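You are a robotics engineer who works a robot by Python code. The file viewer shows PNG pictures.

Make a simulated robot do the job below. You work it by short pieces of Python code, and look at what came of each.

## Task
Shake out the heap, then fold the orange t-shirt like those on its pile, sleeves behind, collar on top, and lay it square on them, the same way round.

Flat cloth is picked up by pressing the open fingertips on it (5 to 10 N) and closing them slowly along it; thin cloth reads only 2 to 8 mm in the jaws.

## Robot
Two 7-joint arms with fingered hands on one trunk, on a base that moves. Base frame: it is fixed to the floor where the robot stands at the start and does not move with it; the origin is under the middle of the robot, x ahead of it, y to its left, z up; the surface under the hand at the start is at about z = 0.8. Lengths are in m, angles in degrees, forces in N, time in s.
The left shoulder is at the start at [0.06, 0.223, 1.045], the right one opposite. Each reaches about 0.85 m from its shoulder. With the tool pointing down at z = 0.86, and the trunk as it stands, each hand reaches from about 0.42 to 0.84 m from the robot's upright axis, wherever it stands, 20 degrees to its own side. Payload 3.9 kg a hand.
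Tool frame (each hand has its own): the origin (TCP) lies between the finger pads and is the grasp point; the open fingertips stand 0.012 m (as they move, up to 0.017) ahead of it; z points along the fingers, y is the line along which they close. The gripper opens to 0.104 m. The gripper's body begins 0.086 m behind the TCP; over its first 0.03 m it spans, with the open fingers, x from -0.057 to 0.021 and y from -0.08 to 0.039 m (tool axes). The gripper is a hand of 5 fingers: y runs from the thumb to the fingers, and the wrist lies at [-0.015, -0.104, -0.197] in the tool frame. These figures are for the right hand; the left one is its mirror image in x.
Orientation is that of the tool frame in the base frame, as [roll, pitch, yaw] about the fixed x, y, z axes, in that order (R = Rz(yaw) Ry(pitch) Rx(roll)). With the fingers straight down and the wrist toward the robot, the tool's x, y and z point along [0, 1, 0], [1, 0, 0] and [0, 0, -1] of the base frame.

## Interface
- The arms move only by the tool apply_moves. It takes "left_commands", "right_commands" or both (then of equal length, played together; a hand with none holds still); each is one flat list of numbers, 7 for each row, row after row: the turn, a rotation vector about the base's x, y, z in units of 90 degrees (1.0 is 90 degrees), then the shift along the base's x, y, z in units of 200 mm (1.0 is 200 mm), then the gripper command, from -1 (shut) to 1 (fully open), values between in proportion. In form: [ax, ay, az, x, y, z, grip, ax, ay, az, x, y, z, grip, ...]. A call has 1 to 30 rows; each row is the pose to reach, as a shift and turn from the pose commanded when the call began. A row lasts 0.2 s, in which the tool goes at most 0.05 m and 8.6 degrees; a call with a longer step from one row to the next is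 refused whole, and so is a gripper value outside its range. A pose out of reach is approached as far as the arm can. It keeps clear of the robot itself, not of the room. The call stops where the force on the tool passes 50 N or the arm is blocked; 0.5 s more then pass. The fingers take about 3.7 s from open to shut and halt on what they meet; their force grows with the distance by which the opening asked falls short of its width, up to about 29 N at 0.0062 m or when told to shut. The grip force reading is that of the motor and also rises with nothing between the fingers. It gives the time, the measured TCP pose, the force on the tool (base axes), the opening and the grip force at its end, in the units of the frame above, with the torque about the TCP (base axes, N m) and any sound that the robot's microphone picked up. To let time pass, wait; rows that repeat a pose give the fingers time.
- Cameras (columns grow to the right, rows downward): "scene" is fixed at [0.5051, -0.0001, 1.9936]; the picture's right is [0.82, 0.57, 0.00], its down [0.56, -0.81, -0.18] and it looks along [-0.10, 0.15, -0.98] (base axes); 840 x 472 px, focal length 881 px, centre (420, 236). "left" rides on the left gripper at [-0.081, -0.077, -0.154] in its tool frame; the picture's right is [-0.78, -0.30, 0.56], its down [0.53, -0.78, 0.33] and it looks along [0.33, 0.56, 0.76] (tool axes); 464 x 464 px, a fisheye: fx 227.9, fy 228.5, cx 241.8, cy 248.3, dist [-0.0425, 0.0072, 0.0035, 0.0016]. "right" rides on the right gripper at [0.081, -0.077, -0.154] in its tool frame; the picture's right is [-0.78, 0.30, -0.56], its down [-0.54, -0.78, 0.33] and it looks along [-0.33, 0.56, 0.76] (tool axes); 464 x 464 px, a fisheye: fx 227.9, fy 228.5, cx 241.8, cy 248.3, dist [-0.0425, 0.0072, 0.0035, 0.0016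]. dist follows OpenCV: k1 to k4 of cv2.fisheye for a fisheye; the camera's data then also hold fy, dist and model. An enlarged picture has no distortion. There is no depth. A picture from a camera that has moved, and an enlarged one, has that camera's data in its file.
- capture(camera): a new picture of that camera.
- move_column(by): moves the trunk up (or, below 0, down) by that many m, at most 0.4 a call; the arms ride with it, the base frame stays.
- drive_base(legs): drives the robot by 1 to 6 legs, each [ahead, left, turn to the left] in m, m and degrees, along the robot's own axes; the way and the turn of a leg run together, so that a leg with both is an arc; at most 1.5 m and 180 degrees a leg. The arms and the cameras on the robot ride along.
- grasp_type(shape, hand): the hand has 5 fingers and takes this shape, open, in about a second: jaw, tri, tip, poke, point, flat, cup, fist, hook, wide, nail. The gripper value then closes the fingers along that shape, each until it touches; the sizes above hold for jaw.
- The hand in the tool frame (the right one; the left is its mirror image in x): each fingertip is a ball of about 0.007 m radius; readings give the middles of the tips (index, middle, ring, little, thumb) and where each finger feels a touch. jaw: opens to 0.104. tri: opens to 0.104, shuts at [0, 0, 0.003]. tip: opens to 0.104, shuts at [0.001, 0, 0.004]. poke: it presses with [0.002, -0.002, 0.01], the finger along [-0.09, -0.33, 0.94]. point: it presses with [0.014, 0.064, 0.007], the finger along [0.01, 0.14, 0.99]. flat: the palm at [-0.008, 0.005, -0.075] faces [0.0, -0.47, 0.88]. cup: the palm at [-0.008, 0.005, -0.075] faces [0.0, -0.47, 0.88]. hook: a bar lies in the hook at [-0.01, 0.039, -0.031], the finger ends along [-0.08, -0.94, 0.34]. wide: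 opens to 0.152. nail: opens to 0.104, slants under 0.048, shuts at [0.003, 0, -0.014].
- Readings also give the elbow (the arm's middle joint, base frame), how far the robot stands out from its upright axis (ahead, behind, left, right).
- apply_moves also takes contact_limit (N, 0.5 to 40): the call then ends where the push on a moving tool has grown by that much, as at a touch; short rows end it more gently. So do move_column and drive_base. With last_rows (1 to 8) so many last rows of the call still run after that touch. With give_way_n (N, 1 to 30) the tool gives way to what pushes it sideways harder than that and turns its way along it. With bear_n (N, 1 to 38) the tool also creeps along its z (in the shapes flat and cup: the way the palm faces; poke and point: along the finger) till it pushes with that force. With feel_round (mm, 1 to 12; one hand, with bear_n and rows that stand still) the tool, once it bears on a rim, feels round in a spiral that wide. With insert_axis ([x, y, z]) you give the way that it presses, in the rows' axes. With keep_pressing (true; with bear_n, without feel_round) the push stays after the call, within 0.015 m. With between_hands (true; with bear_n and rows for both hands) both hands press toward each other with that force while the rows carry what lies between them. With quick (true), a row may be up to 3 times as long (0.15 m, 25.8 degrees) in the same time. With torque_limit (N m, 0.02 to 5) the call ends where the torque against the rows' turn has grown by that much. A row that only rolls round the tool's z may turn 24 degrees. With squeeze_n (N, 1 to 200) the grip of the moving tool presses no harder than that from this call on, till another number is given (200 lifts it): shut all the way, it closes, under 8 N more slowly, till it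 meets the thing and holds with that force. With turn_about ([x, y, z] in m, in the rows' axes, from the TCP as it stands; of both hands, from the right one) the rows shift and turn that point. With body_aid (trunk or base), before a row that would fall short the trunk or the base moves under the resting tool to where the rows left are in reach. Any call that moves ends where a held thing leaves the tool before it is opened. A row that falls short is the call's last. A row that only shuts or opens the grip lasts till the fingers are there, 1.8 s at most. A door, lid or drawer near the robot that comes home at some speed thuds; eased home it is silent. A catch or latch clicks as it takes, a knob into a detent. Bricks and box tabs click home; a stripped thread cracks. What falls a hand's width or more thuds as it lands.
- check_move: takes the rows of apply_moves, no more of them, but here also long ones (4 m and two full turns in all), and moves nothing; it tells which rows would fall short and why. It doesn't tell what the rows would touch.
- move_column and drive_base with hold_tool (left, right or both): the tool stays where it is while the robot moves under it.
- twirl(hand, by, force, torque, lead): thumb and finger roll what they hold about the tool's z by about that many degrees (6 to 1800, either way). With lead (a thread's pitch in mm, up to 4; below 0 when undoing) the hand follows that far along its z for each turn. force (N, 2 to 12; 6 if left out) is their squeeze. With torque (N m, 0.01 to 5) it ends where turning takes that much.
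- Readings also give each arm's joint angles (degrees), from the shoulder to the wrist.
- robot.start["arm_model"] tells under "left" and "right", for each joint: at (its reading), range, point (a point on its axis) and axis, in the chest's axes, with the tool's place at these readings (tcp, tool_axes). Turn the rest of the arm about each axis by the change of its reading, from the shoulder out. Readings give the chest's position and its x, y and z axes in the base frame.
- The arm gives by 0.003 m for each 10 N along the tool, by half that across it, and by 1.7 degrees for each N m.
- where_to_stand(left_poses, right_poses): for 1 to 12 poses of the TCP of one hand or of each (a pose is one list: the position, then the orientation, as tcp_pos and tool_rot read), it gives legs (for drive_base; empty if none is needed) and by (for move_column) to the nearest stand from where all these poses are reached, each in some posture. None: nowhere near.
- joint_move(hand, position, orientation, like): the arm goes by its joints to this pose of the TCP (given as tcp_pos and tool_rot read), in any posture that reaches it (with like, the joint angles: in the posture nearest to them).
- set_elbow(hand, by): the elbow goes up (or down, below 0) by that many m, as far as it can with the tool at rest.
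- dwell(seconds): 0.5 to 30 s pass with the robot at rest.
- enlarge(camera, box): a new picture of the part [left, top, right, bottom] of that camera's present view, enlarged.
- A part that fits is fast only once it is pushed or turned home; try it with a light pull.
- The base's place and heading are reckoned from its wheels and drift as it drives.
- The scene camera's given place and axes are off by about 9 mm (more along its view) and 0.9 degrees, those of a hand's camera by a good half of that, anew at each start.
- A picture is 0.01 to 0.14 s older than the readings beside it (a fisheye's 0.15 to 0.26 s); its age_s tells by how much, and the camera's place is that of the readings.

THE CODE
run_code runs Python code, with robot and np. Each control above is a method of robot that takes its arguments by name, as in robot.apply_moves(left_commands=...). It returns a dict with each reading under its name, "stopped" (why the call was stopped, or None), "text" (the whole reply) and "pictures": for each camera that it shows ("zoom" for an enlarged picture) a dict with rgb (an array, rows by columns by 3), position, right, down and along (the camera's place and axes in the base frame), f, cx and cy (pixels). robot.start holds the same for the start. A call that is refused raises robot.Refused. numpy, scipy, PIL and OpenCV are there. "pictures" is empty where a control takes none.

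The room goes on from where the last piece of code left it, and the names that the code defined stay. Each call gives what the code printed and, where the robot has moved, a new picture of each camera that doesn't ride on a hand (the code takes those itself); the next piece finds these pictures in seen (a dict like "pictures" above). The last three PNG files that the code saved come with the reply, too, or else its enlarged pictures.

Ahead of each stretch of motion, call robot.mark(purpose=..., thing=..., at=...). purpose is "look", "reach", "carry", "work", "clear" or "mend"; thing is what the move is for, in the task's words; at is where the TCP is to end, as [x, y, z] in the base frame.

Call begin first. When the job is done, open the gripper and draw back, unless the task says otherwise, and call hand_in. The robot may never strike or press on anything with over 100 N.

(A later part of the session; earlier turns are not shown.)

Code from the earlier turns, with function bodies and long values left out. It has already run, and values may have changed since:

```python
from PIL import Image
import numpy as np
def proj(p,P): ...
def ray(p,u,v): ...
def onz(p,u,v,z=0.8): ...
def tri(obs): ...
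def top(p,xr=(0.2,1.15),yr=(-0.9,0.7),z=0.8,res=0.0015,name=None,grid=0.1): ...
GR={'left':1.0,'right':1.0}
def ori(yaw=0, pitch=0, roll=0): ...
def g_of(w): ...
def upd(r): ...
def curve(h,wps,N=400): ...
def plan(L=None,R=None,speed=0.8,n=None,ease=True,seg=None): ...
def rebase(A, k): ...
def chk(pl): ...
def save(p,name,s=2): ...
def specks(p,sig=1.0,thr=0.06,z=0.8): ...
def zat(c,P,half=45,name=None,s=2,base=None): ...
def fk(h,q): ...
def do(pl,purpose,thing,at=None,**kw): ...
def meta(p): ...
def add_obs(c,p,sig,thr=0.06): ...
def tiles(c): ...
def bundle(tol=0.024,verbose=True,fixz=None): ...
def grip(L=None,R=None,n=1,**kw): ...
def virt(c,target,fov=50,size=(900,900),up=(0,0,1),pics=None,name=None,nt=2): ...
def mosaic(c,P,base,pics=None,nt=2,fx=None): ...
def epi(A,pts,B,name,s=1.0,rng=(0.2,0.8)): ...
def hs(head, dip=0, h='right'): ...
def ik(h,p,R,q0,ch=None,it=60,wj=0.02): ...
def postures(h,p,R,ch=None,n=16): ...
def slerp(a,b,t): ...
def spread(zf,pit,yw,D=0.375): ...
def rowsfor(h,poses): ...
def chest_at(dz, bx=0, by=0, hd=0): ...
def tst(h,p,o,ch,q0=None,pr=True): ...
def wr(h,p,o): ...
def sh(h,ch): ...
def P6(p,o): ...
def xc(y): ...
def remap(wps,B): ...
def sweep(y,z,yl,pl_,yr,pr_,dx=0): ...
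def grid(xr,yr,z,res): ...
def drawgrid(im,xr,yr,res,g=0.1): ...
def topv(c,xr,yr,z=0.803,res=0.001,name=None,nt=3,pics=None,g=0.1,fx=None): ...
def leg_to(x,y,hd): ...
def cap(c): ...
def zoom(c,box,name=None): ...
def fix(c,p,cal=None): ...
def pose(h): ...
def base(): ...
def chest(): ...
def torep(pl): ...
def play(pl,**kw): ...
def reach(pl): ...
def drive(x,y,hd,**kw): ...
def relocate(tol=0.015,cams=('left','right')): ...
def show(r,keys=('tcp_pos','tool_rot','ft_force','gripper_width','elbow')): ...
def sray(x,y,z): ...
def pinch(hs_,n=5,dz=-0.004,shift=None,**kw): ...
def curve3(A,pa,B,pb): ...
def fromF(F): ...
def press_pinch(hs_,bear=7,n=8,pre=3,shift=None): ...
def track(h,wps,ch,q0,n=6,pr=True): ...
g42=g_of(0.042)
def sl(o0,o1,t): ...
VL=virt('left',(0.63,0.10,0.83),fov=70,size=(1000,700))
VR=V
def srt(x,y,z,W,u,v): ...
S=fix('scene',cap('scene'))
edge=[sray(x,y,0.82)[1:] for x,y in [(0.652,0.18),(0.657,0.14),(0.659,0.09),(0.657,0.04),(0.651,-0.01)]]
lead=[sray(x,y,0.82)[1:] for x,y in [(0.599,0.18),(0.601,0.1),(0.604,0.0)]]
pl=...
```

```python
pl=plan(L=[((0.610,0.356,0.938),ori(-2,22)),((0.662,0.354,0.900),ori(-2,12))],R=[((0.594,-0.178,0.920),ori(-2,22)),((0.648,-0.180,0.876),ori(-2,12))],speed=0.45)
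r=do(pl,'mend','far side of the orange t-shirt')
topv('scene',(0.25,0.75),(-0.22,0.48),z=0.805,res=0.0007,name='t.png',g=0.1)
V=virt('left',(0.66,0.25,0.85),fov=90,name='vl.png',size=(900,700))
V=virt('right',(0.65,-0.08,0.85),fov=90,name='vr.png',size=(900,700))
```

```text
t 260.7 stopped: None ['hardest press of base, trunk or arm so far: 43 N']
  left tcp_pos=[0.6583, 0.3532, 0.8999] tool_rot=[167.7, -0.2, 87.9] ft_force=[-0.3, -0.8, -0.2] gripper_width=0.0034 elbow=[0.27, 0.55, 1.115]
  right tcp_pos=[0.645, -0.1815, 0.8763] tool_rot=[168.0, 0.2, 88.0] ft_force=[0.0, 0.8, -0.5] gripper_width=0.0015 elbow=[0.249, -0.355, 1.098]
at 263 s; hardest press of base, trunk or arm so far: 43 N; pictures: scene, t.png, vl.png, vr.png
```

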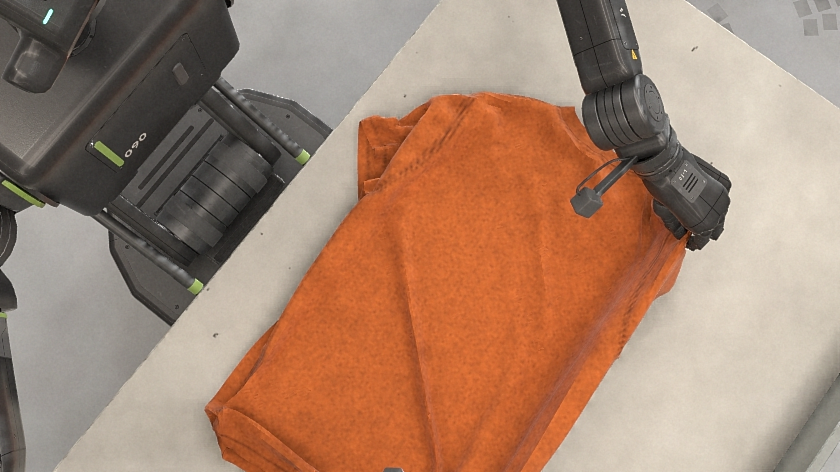

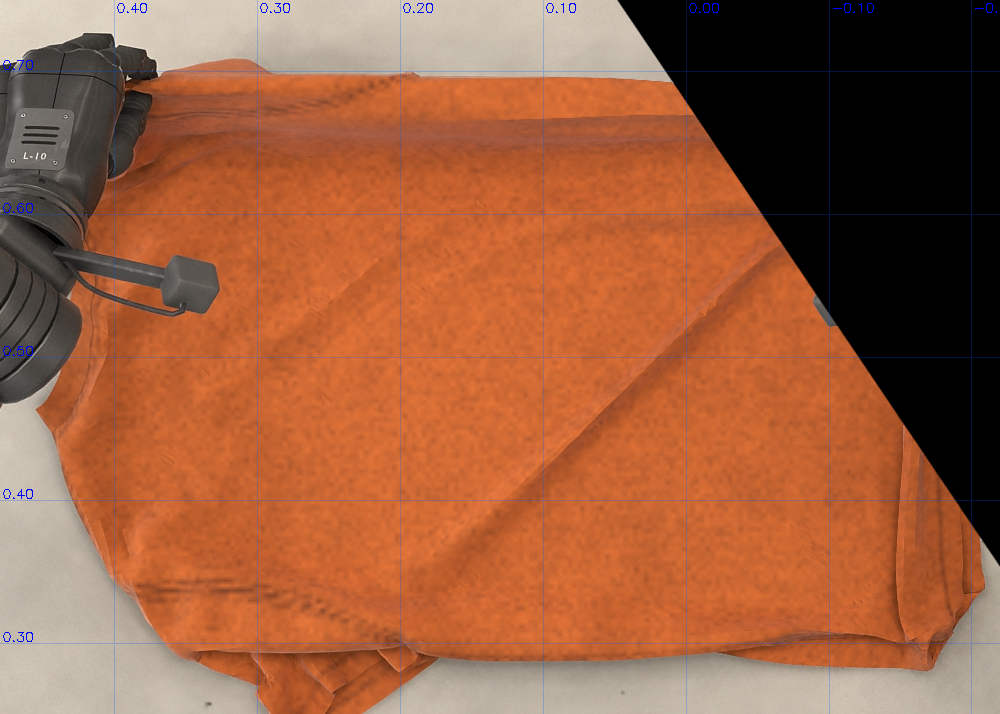

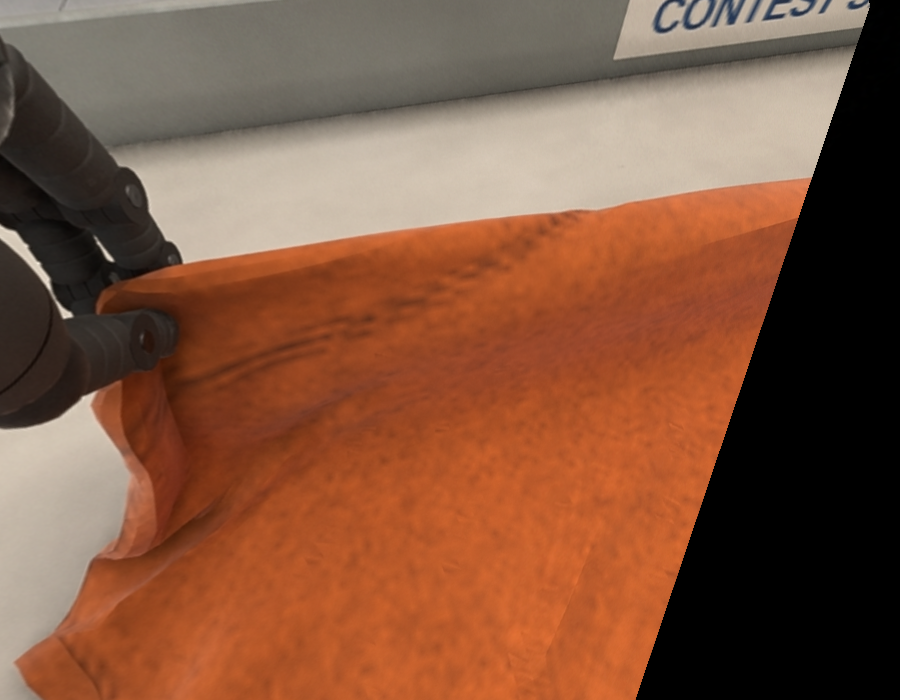

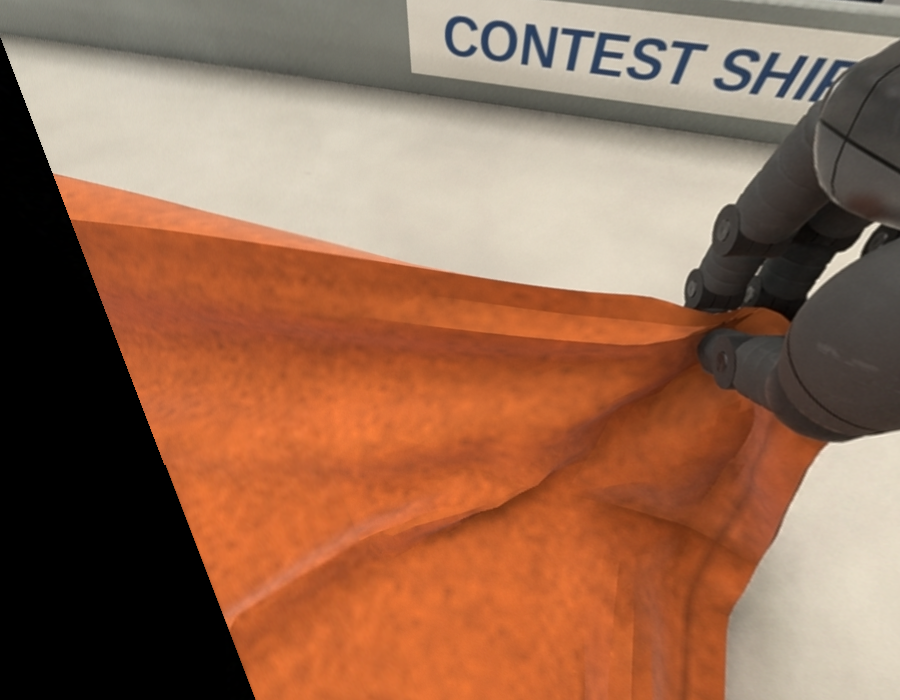

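```python
pl=plan(L=[((0.626,0.355,0.875),ori(-2,28)),((0.594,0.356,0.842),ori(-2,40))],R=[((0.620,-0.180,0.859),ori(-2,28)),((0.594,-0.179,0.838),ori(-2,40))],speed=0.45)
r=do(pl,'work','far side of the orange t-shirt')
topv('scene',(0.25,0.75),(-0.22,0.48),z=0.805,res=0.0007,name='t.png',g=0.1)
V=virt('left',(0.62,0.25,0.82),fov=90,name='vl.png',size=(900,700))
V=virt('right',(0.62,-0.08,0.82),fov=90,name='vr.png',size=(900,700))
```

```text
t 265.1 stopped: None ['hardest press of base, trunk or arm so far: 43 N']
  left tcp_pos=[0.5906, 0.3541, 0.8421] tool_rot=[140.1, 0.1, 88.2] ft_force=[0.0, -0.8, 0.0] gripper_width=0.0034 elbow=[0.202, 0.592, 1.038]
  right tcp_pos=[0.5916, -0.1805, 0.8384] tool_rot=[139.9, -0.5, 88.0] ft_force=[0.5, 0.7, -0.5] gripper_width=0.0009 elbow=[0.181, -0.395, 1.016]
at 265 s; hardest press of base, trunk or arm so far: 43 N; pictures: scene, t.png, vl.png, vr.png
```

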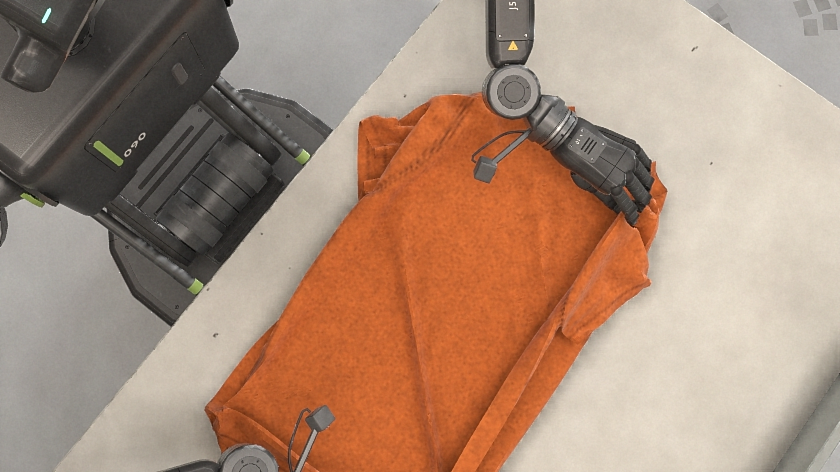

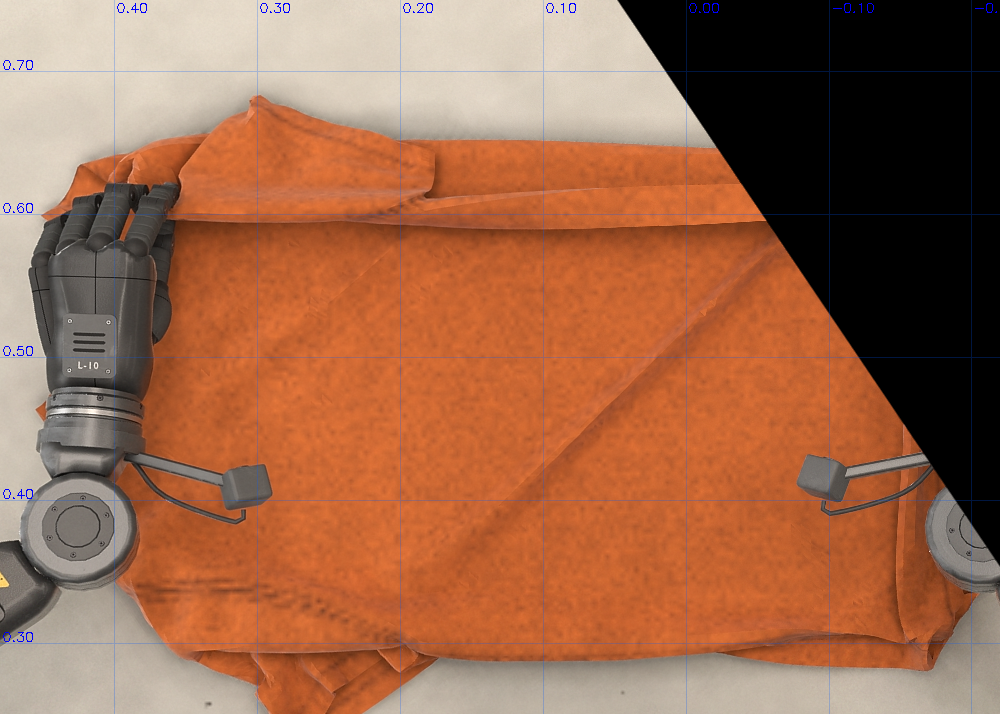

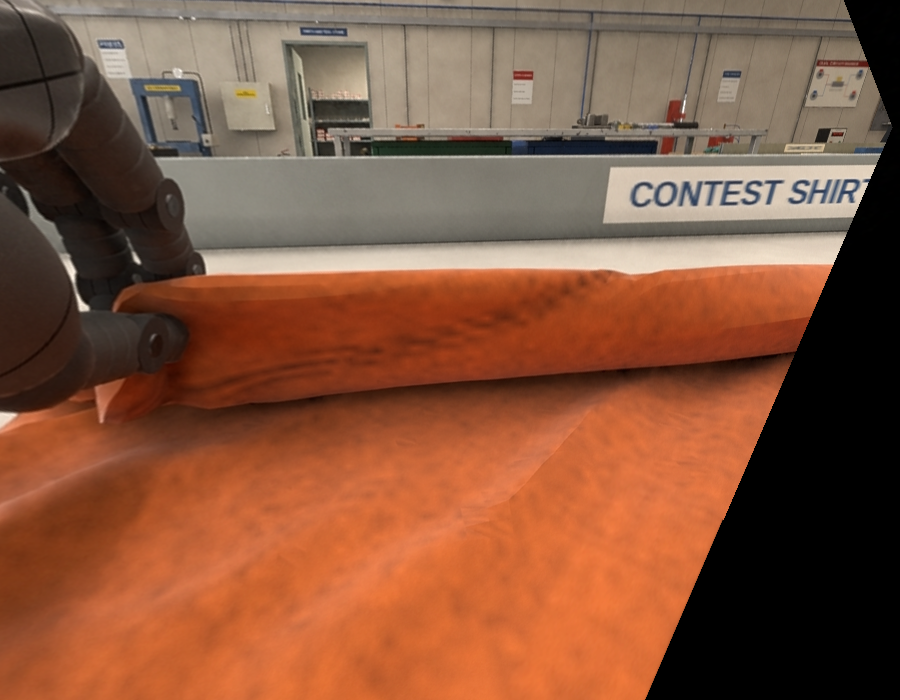

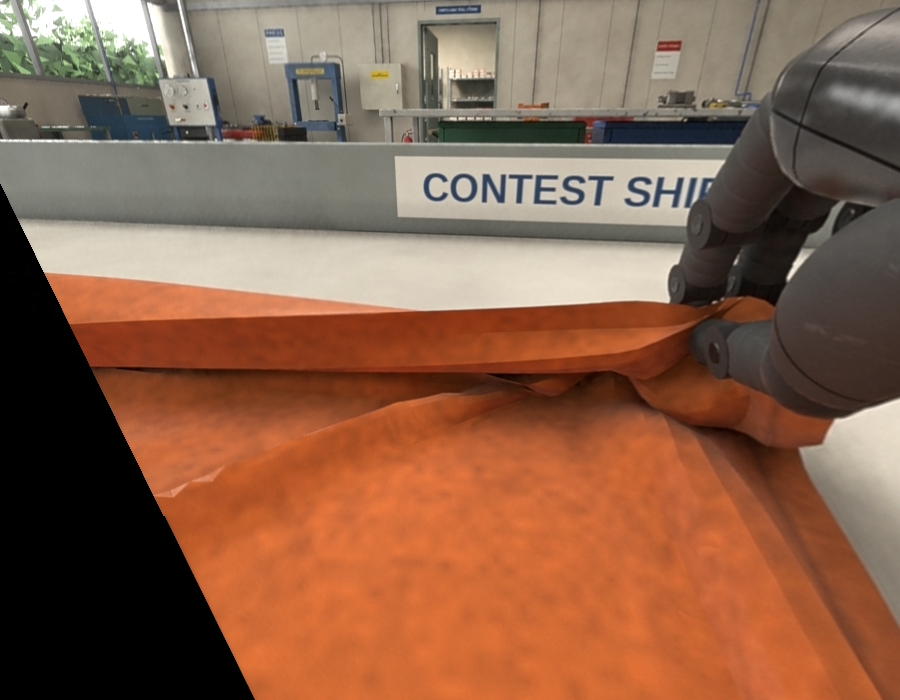

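```python
pl=plan(L=[((0.576,0.354,0.829),ori(-2,28))],R=[((0.586,-0.178,0.828),ori(-2,28))],speed=0.35)
r=do(pl,'work','far side of the orange t-shirt')
robot.mark(purpose='clear',thing='far side of the orange t-shirt',at=[0.57,0.35,0.92])
A={h:np.array([[0,0,0,-0.004/0.2,0,0.006/0.2,g_of(0.026)]]) for h in('left','right')}
r=play(A)
pl=plan(L=[((0.562,0.354,0.875),ori(-2,20),g_of(0.032)),((0.60,0.335,0.93),ori(-2,5),g42)],R=[((0.572,-0.178,0.875),ori(-2,20),g_of(0.032)),((0.59,-0.19,0.93),ori(-2,5),g42)],speed=0.7)
r=do(pl,'clear','far side of the orange t-shirt')
topv('scene',(0.25,0.75),(-0.22,0.48),z=0.805,res=0.0007,name='t.png',g=0.1)
V=virt('left',(0.62,0.28,0.81),fov=80,name='vl.png',size=(900,800))
V=virt('right',(0.60,-0.10,0.81),fov=80,name='vr.png',size=(900,800))
```

```text
t 266.6 stopped: None ['hardest press of base, trunk or arm so far: 43 N']
  left tcp_pos=[0.5728, 0.3531, 0.8291] tool_rot=[151.8, 0.3, 87.8] ft_force=[0.1, -0.5, -0.4] gripper_width=0.0034 elbow=[0.204, 0.595, 1.058]
  right tcp_pos=[0.5836, -0.1791, 0.8279] tool_rot=[151.8, 0.4, 88.4] ft_force=[0.7, 0.4, -0.1] gripper_width=0.0009 elbow=[0.191, -0.394, 1.038]
t 267.3 stopped: None ['hardest press of base, trunk or arm so far: 43 N']
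  left tcp_pos=[0.5686, 0.3528, 0.8354] tool_rot=[151.8, 0.2, 87.8] ft_force=[-0.3, 0.1, -0.2] gripper_width=0.018 elbow=[0.202, 0.597, 1.06]
  right tcp_pos=[0.5789, -0.1799, 0.834] tool_rot=[151.8, 0.4, 88.3] ft_force=[0.4, 0.1, -0.5] gripper_width=0.0161 elbow=[0.188, -0.397, 1.041]
t 268.8 stopped: None ['hardest press of base, trunk or arm so far: 43 N']
  left tcp_pos=[0.5966, 0.3337, 0.93] tool_rot=[175.2, -0.2, 88.1] ft_force=[-0.1, 0.2, 0.0] gripper_width=0.0409 elbow=[0.256, 0.562, 1.129]
  right tcp_pos=[0.5876, -0.191, 0.9299] tool_rot=[175.3, -0.1, 87.9] ft_force=[0.1, -0.1, 0.0] gripper_width=0.0406 elbow=[0.221, -0.381, 1.127]
at 269 s; hardest press of base, trunk or arm so far: 43 N; pictures: scene, t.png, vl.png, vr.png
```

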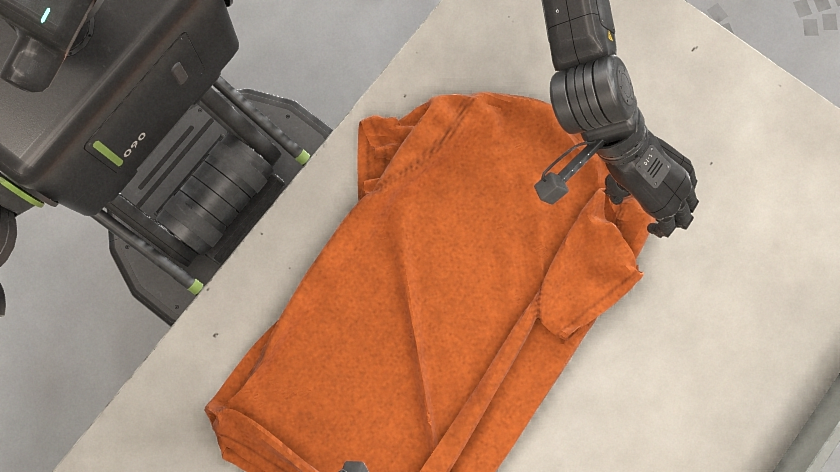

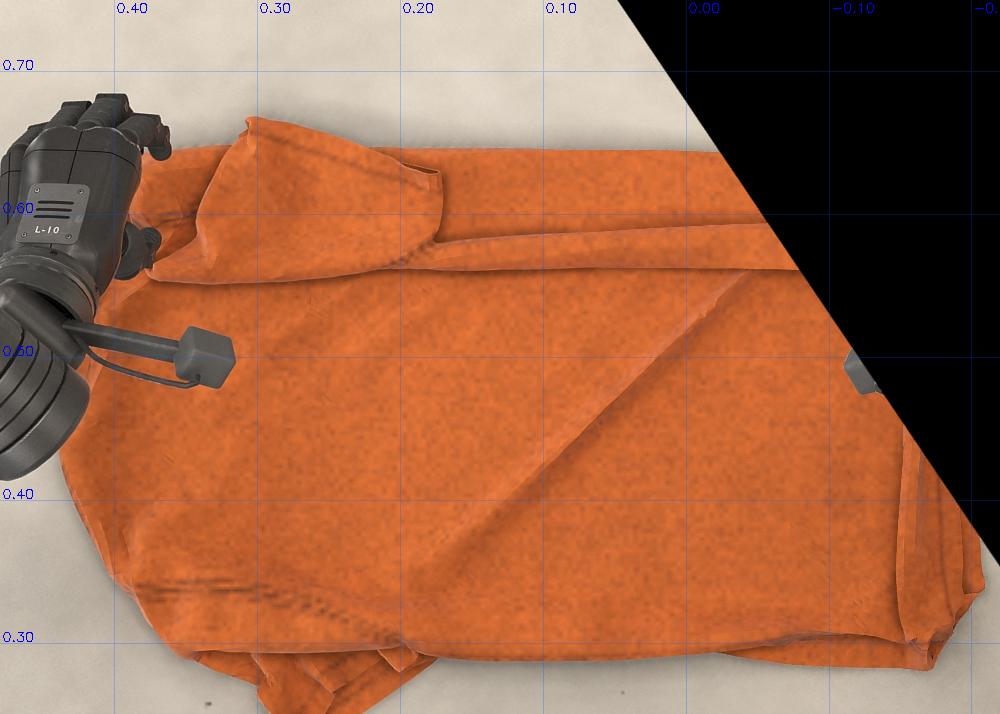

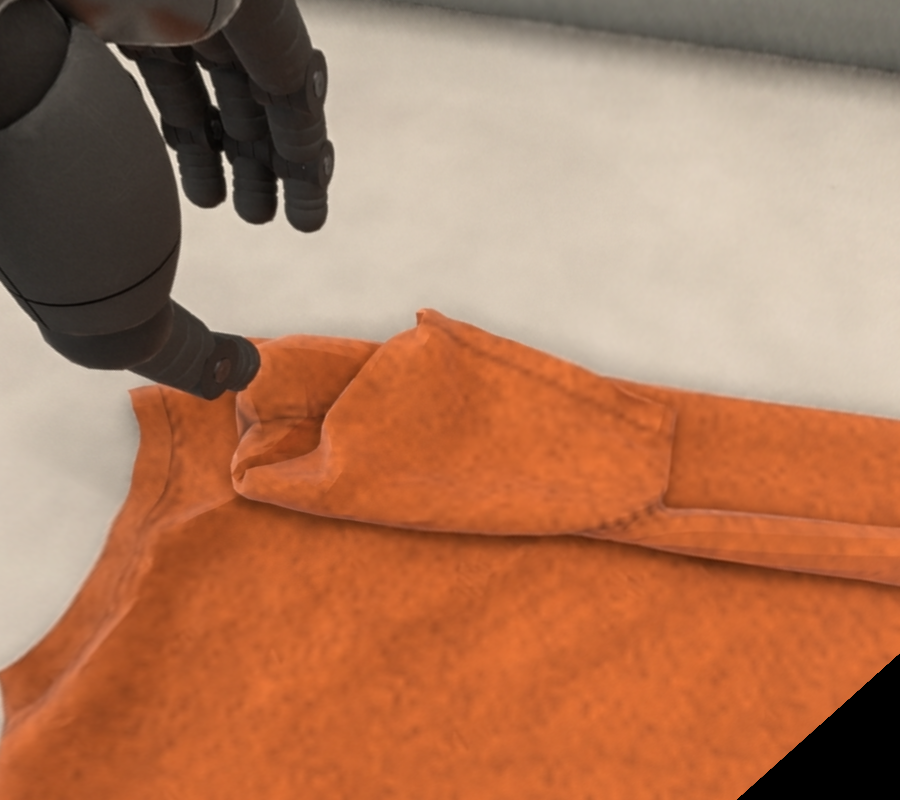

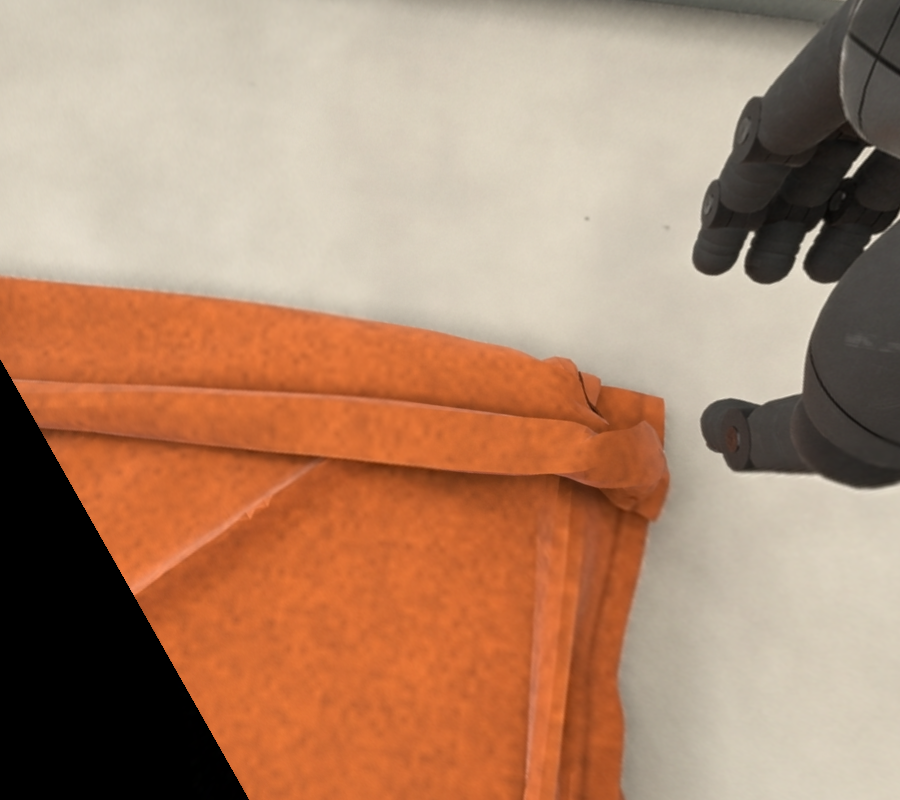

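```python
topv('right',(0.40,0.72),(-0.26,0.10),z=0.81,res=0.0004,name='tr.png',g=0.05)
topv('left',(0.48,0.72),(0.12,0.50),z=0.815,res=0.0004,name='tl.png',g=0.05)
S=fix('scene',cap('scene'))
VL=virt('left',(0.64,0.29,0.82),fov=40,name='vl.png',size=(900,800))
```

```text
at 269 s; hardest press of base, trunk or arm so far: 43 N; pictures: tr.png, tl.png, vl.png
```

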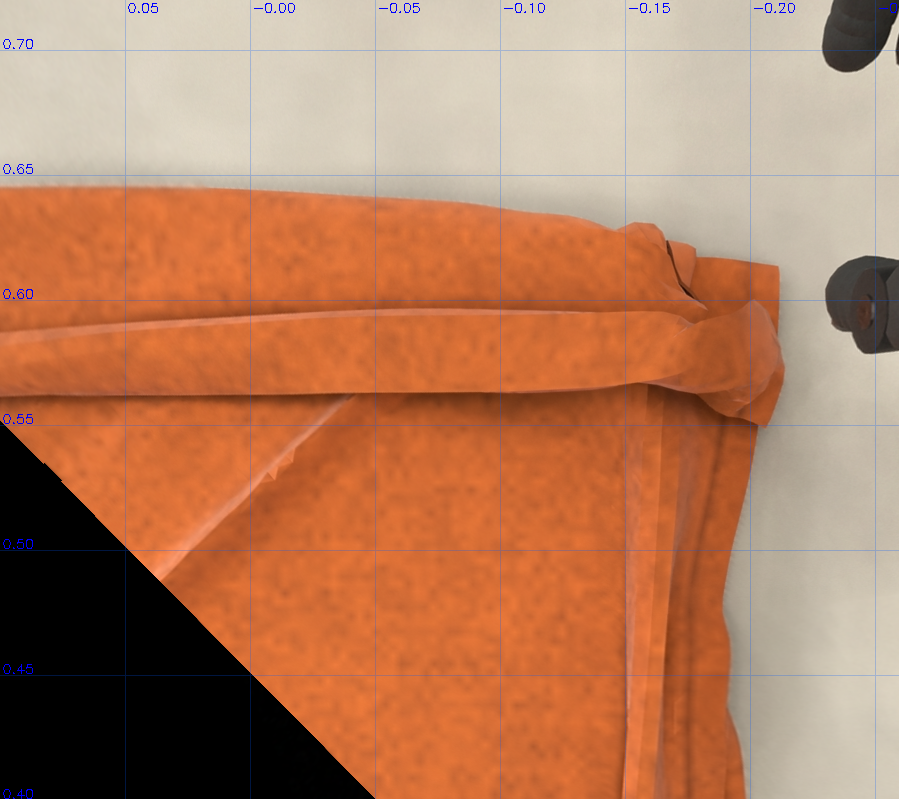

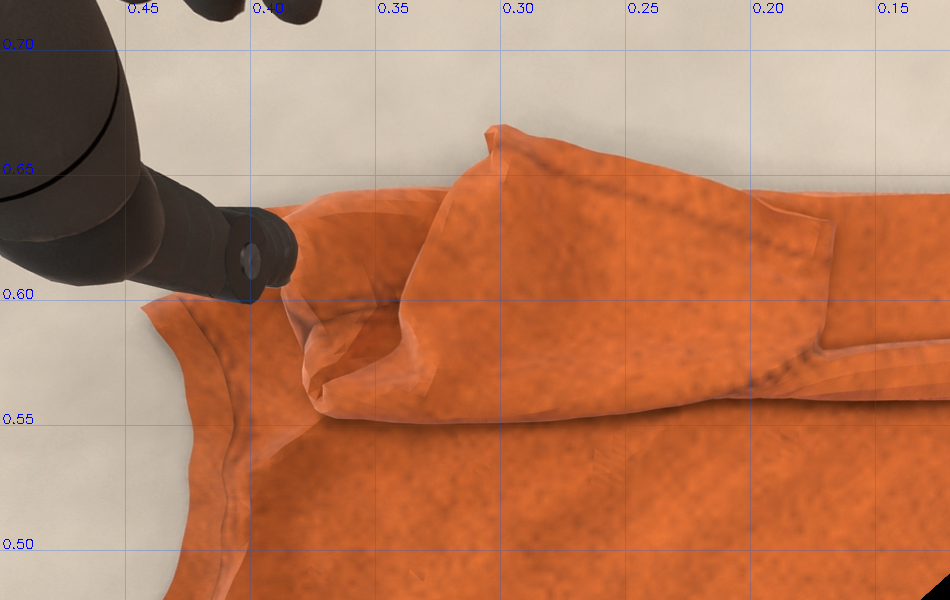

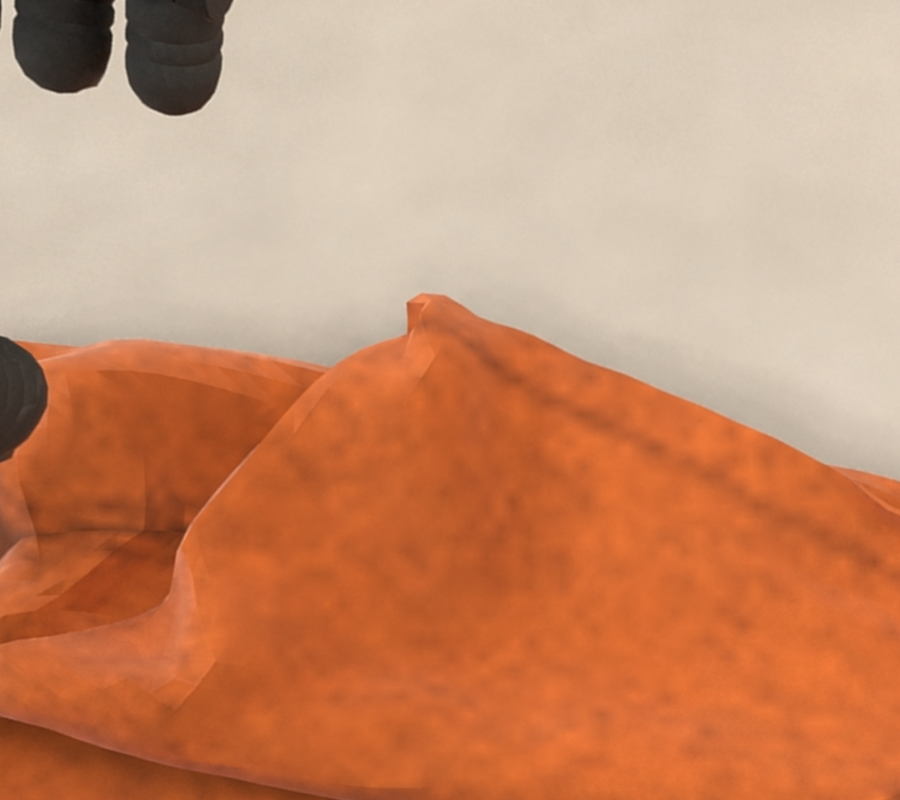

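```python
Z=topv('scene',(0.54,0.70),(0.15,0.40),z=0.82,res=0.00025,name='t.png',g=0.05)
print(VL['position'])
```

```text
[0.5116219  0.26253636 1.0663122 ]
at 269 s; hardest press of base, trunk or arm so far: 43 N; pictures: t.png
```

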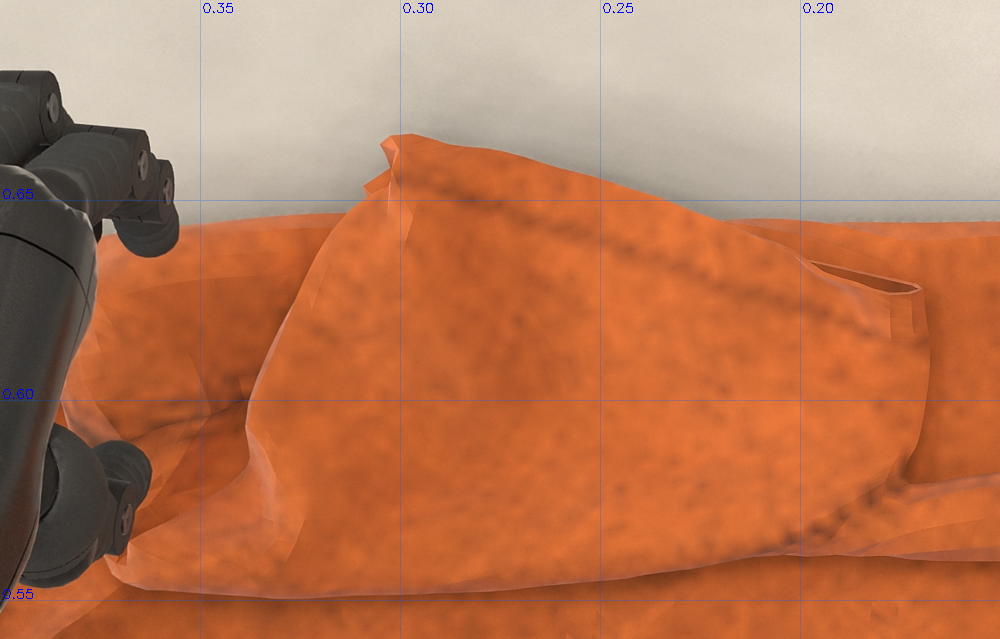

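```python
def tv(u,v): return sray(0.70-v*0.00025,0.40-u*0.00025,0.82)
for a,b in [((384,141),(407,301)),((412,134),(440,294)),((246,425),(176,553)),((390,170),(410,335))]:
    print(tri([tv(*a),(VL,*b)]))
curve3(S,[tv(*p)[1:] for p in [(500,151),(600,178),(700,215)]],VL,[(440,294),(480,318),(540,338),(620,374),(720,412),(830,465)])
curve3(S,[tv(*p)[1:] for p in [(330,213),(260,217)]],VL,[(330,367),(260,352),(180,342),(120,340),(60,355)])
Image.fromarray(VL['rgb']).save('vl.png')
```

```text
(array([0.66532275, 0.30533725, 0.81711461]), [0.0006186917581847525, 0.0006186917581845585])
(array([0.66663239, 0.29749074, 0.82063183]), [0.0006892902266185643, 0.0006892902266185353])
(array([0.59432668, 0.34094642, 0.81271836]), [0.000364055599787793, 0.0003640555997876644])
(array([0.65827713, 0.30380131, 0.81410306]), [0.00017942929551510983, 0.00017942929551504645])
[0.663 0.276 0.817] 0.0
[0.656 0.251 0.817] 0.0
[0.646 0.224 0.823] 0.0
[0.648 0.321 0.809] 0.0004
[0.647 0.337 0.813] 0.0
at 269 s; hardest press of base, trunk or arm so far: 43 N; pictures: vl.png
```

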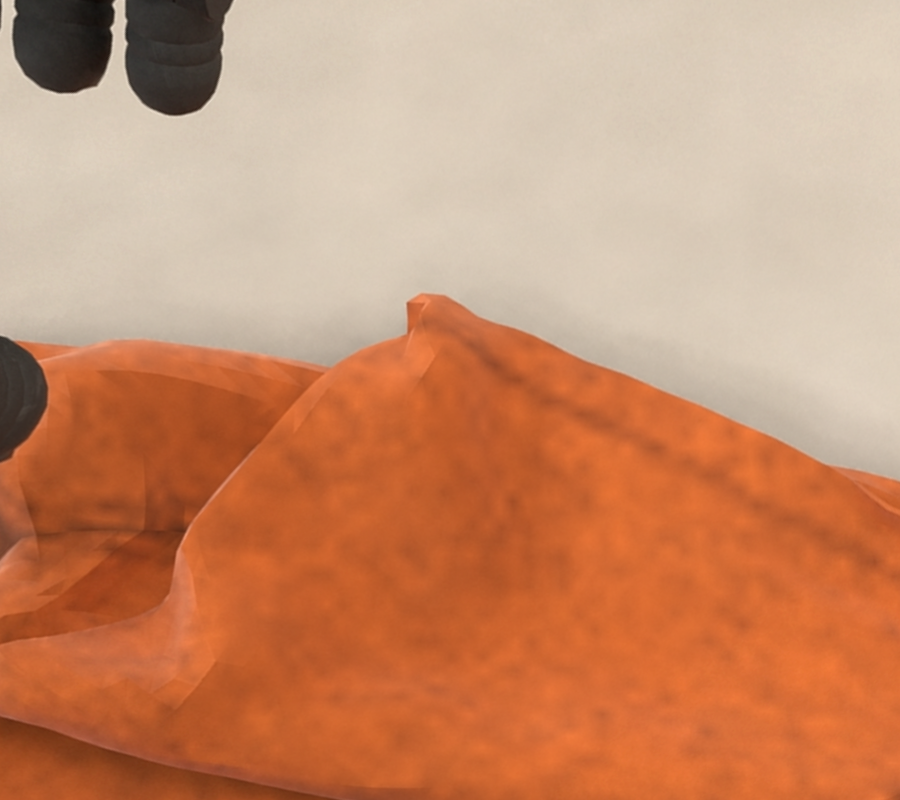

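```python
o=ori(-8,-20); g24=g_of(0.024)
pl=plan(L=[((0.655,0.303,0.885),ori(-6,-12),g_of(0.03)),((0.668,0.290,0.845),o,g24),((0.668,0.290,0.8195),o,g24)],speed=0.6)
print(reach(pl))
r=do(pl,'reach','far sleeve of the orange t-shirt')
p,R_=pose('left'); print(np.round(p+R_.apply(r['left_fingertips']),4))
V=virt('left',p,fov=40,name='vl.png',size=(800,700))
```

```text
(True, 'every row is in reach')
t 271.2 stopped: None ['hardest press of base, trunk or arm so far: 43 N']
  left tcp_pos=[0.6649, 0.2883, 0.8193] tool_rot=[-160.2, -0.4, 82.0] ft_force=[-0.1, 0.0, 0.3] gripper_width=0.0223 elbow=[0.351, 0.412, 1.08]
  right tcp_pos=[0.5876, -0.1916, 0.9295] tool_rot=[175.2, -0.2, 87.8] ft_force=[0.3, -0.4, 0.0] gripper_width=0.0409 elbow=[0.22, -0.3819, 1.127]
[[0.684  0.2811 0.809 ]
 [0.686  0.2978 0.8087]
 [0.6892 0.3152 0.8131]
 [0.6991 0.327  0.8234]
 [0.6487 0.2927 0.8232]]
at 271 s; hardest press of base, trunk or arm so far: 43 N; pictures: scene, vl.png
```

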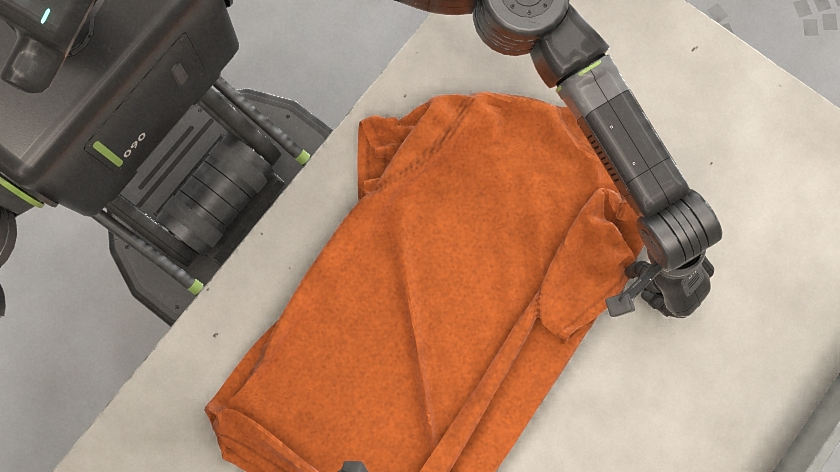

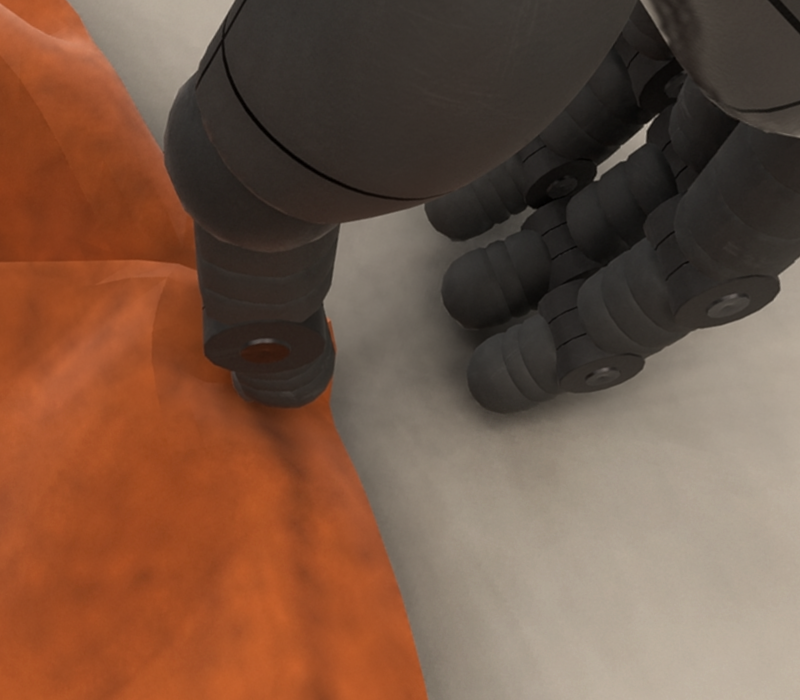

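```python
A=np.zeros((7,7)); A[:,3]=np.array([-0.009,-0.016,-0.016,-0.016,-0.016,-0.016,-0.016])/0.2; A[:,4]=0.002/0.2
A[:,5]=np.array([0.0008,0.0008,0,-0.001,-0.0015,-0.0015,-0.0015])/0.2
A[:,6]=np.r_[GR['left'],GR['left'],np.linspace(GR['left'],-1,5)[1:],-1]
robot.mark(purpose='reach',thing='far sleeve of the orange t-shirt',at=[0.652,0.292,0.818])
r=play({'left':A}); print(r['left_finger_force'],r.get('left_touch'),r['left_fingertips'])
V=virt('left',pose('left')[0],fov=40,name='vl.png',size=(800,700))
```

```text
t 274.2 stopped: stopped in row 7 (left hand): the held thing left the tool; the commanded pose is now the measured one ['hardest press of base, trunk or arm so far: 43 N']
  left tcp_pos=[0.6482, 0.2908, 0.8183] tool_rot=[-159.9, 0.0, 82.1] ft_force=[-0.2, 0.0, 0.0] gripper_width=0.0012 elbow=[0.345, 0.435, 1.086]
  right tcp_pos=[0.5876, -0.1915, 0.9295] tool_rot=[175.2, -0.2, 87.8] ft_force=[0.3, 0.1, -0.4] gripper_width=0.0409 elbow=[0.22, -0.382, 1.1249]
0.1 None [[-0.0048, 0.0089, 0.0045], [0.011, 0.0072, 0.0024], [0.0279, 0.0027, 0.0007], [0.0419, 0.0053, -0.0121], [0.0007, -0.0024, 0.0014]]
at 274 s; hardest press of base, trunk or arm so far: 43 N; pictures: scene, vl.png
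```

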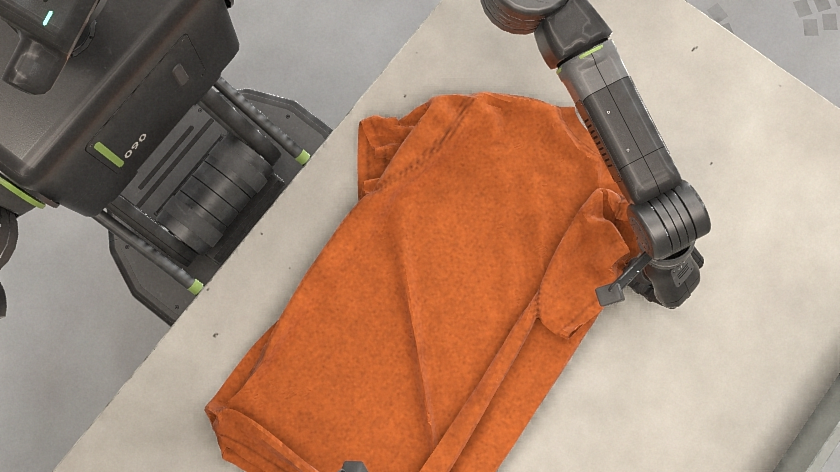

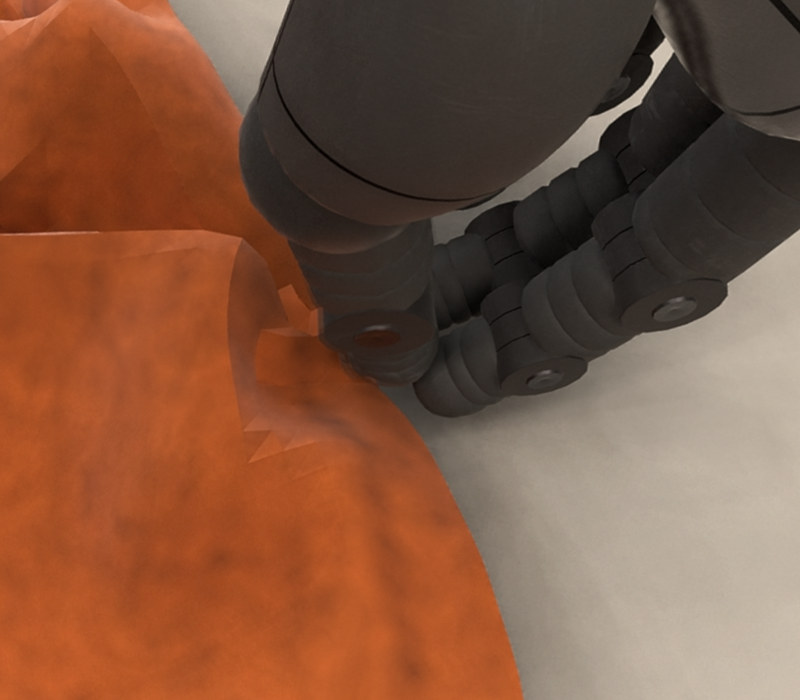

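```python
GR['left']=-0.97
pl=plan(L=[((0.660,0.294,0.845),ori(-8,-14),g_of(0.012)),((0.645,0.31,0.885),ori(-8,0),g_of(0.03))],speed=0.45)
r=do(pl,'mend','far sleeve of the orange t-shirt')
S=fix('scene',cap('scene'))
topv('scene',(0.52,0.70),(0.15,0.40),z=0.82,res=0.00025,name='t.png',g=0.05)
VL=virt('left',(0.625,0.285,0.82),fov=50,name='vl.png',size=(900,800))
topv('left',(0.52,0.70),(0.15,0.40),z=0.82,res=0.00025,name='tl.png',g=0.05)
```

```text
t 276.4 stopped: None ['hardest press of base, trunk or arm so far: 43 N']
  left tcp_pos=[0.6412, 0.309, 0.885] tool_rot=[179.9, 0.1, 82.1] ft_force=[0.2, 0.1, -0.1] gripper_width=0.0282 elbow=[0.296, 0.52, 1.114]
  right tcp_pos=[0.5877, -0.1912, 0.9294] tool_rot=[175.3, -0.2, 87.8] ft_force=[0.4, 0.0, -0.3] gripper_width=0.0409 elbow=[0.221, -0.382, 1.125]
at 276 s; hardest press of base, trunk or arm so far: 43 N; pictures: scene, t.png, vl.png, tl.png
```

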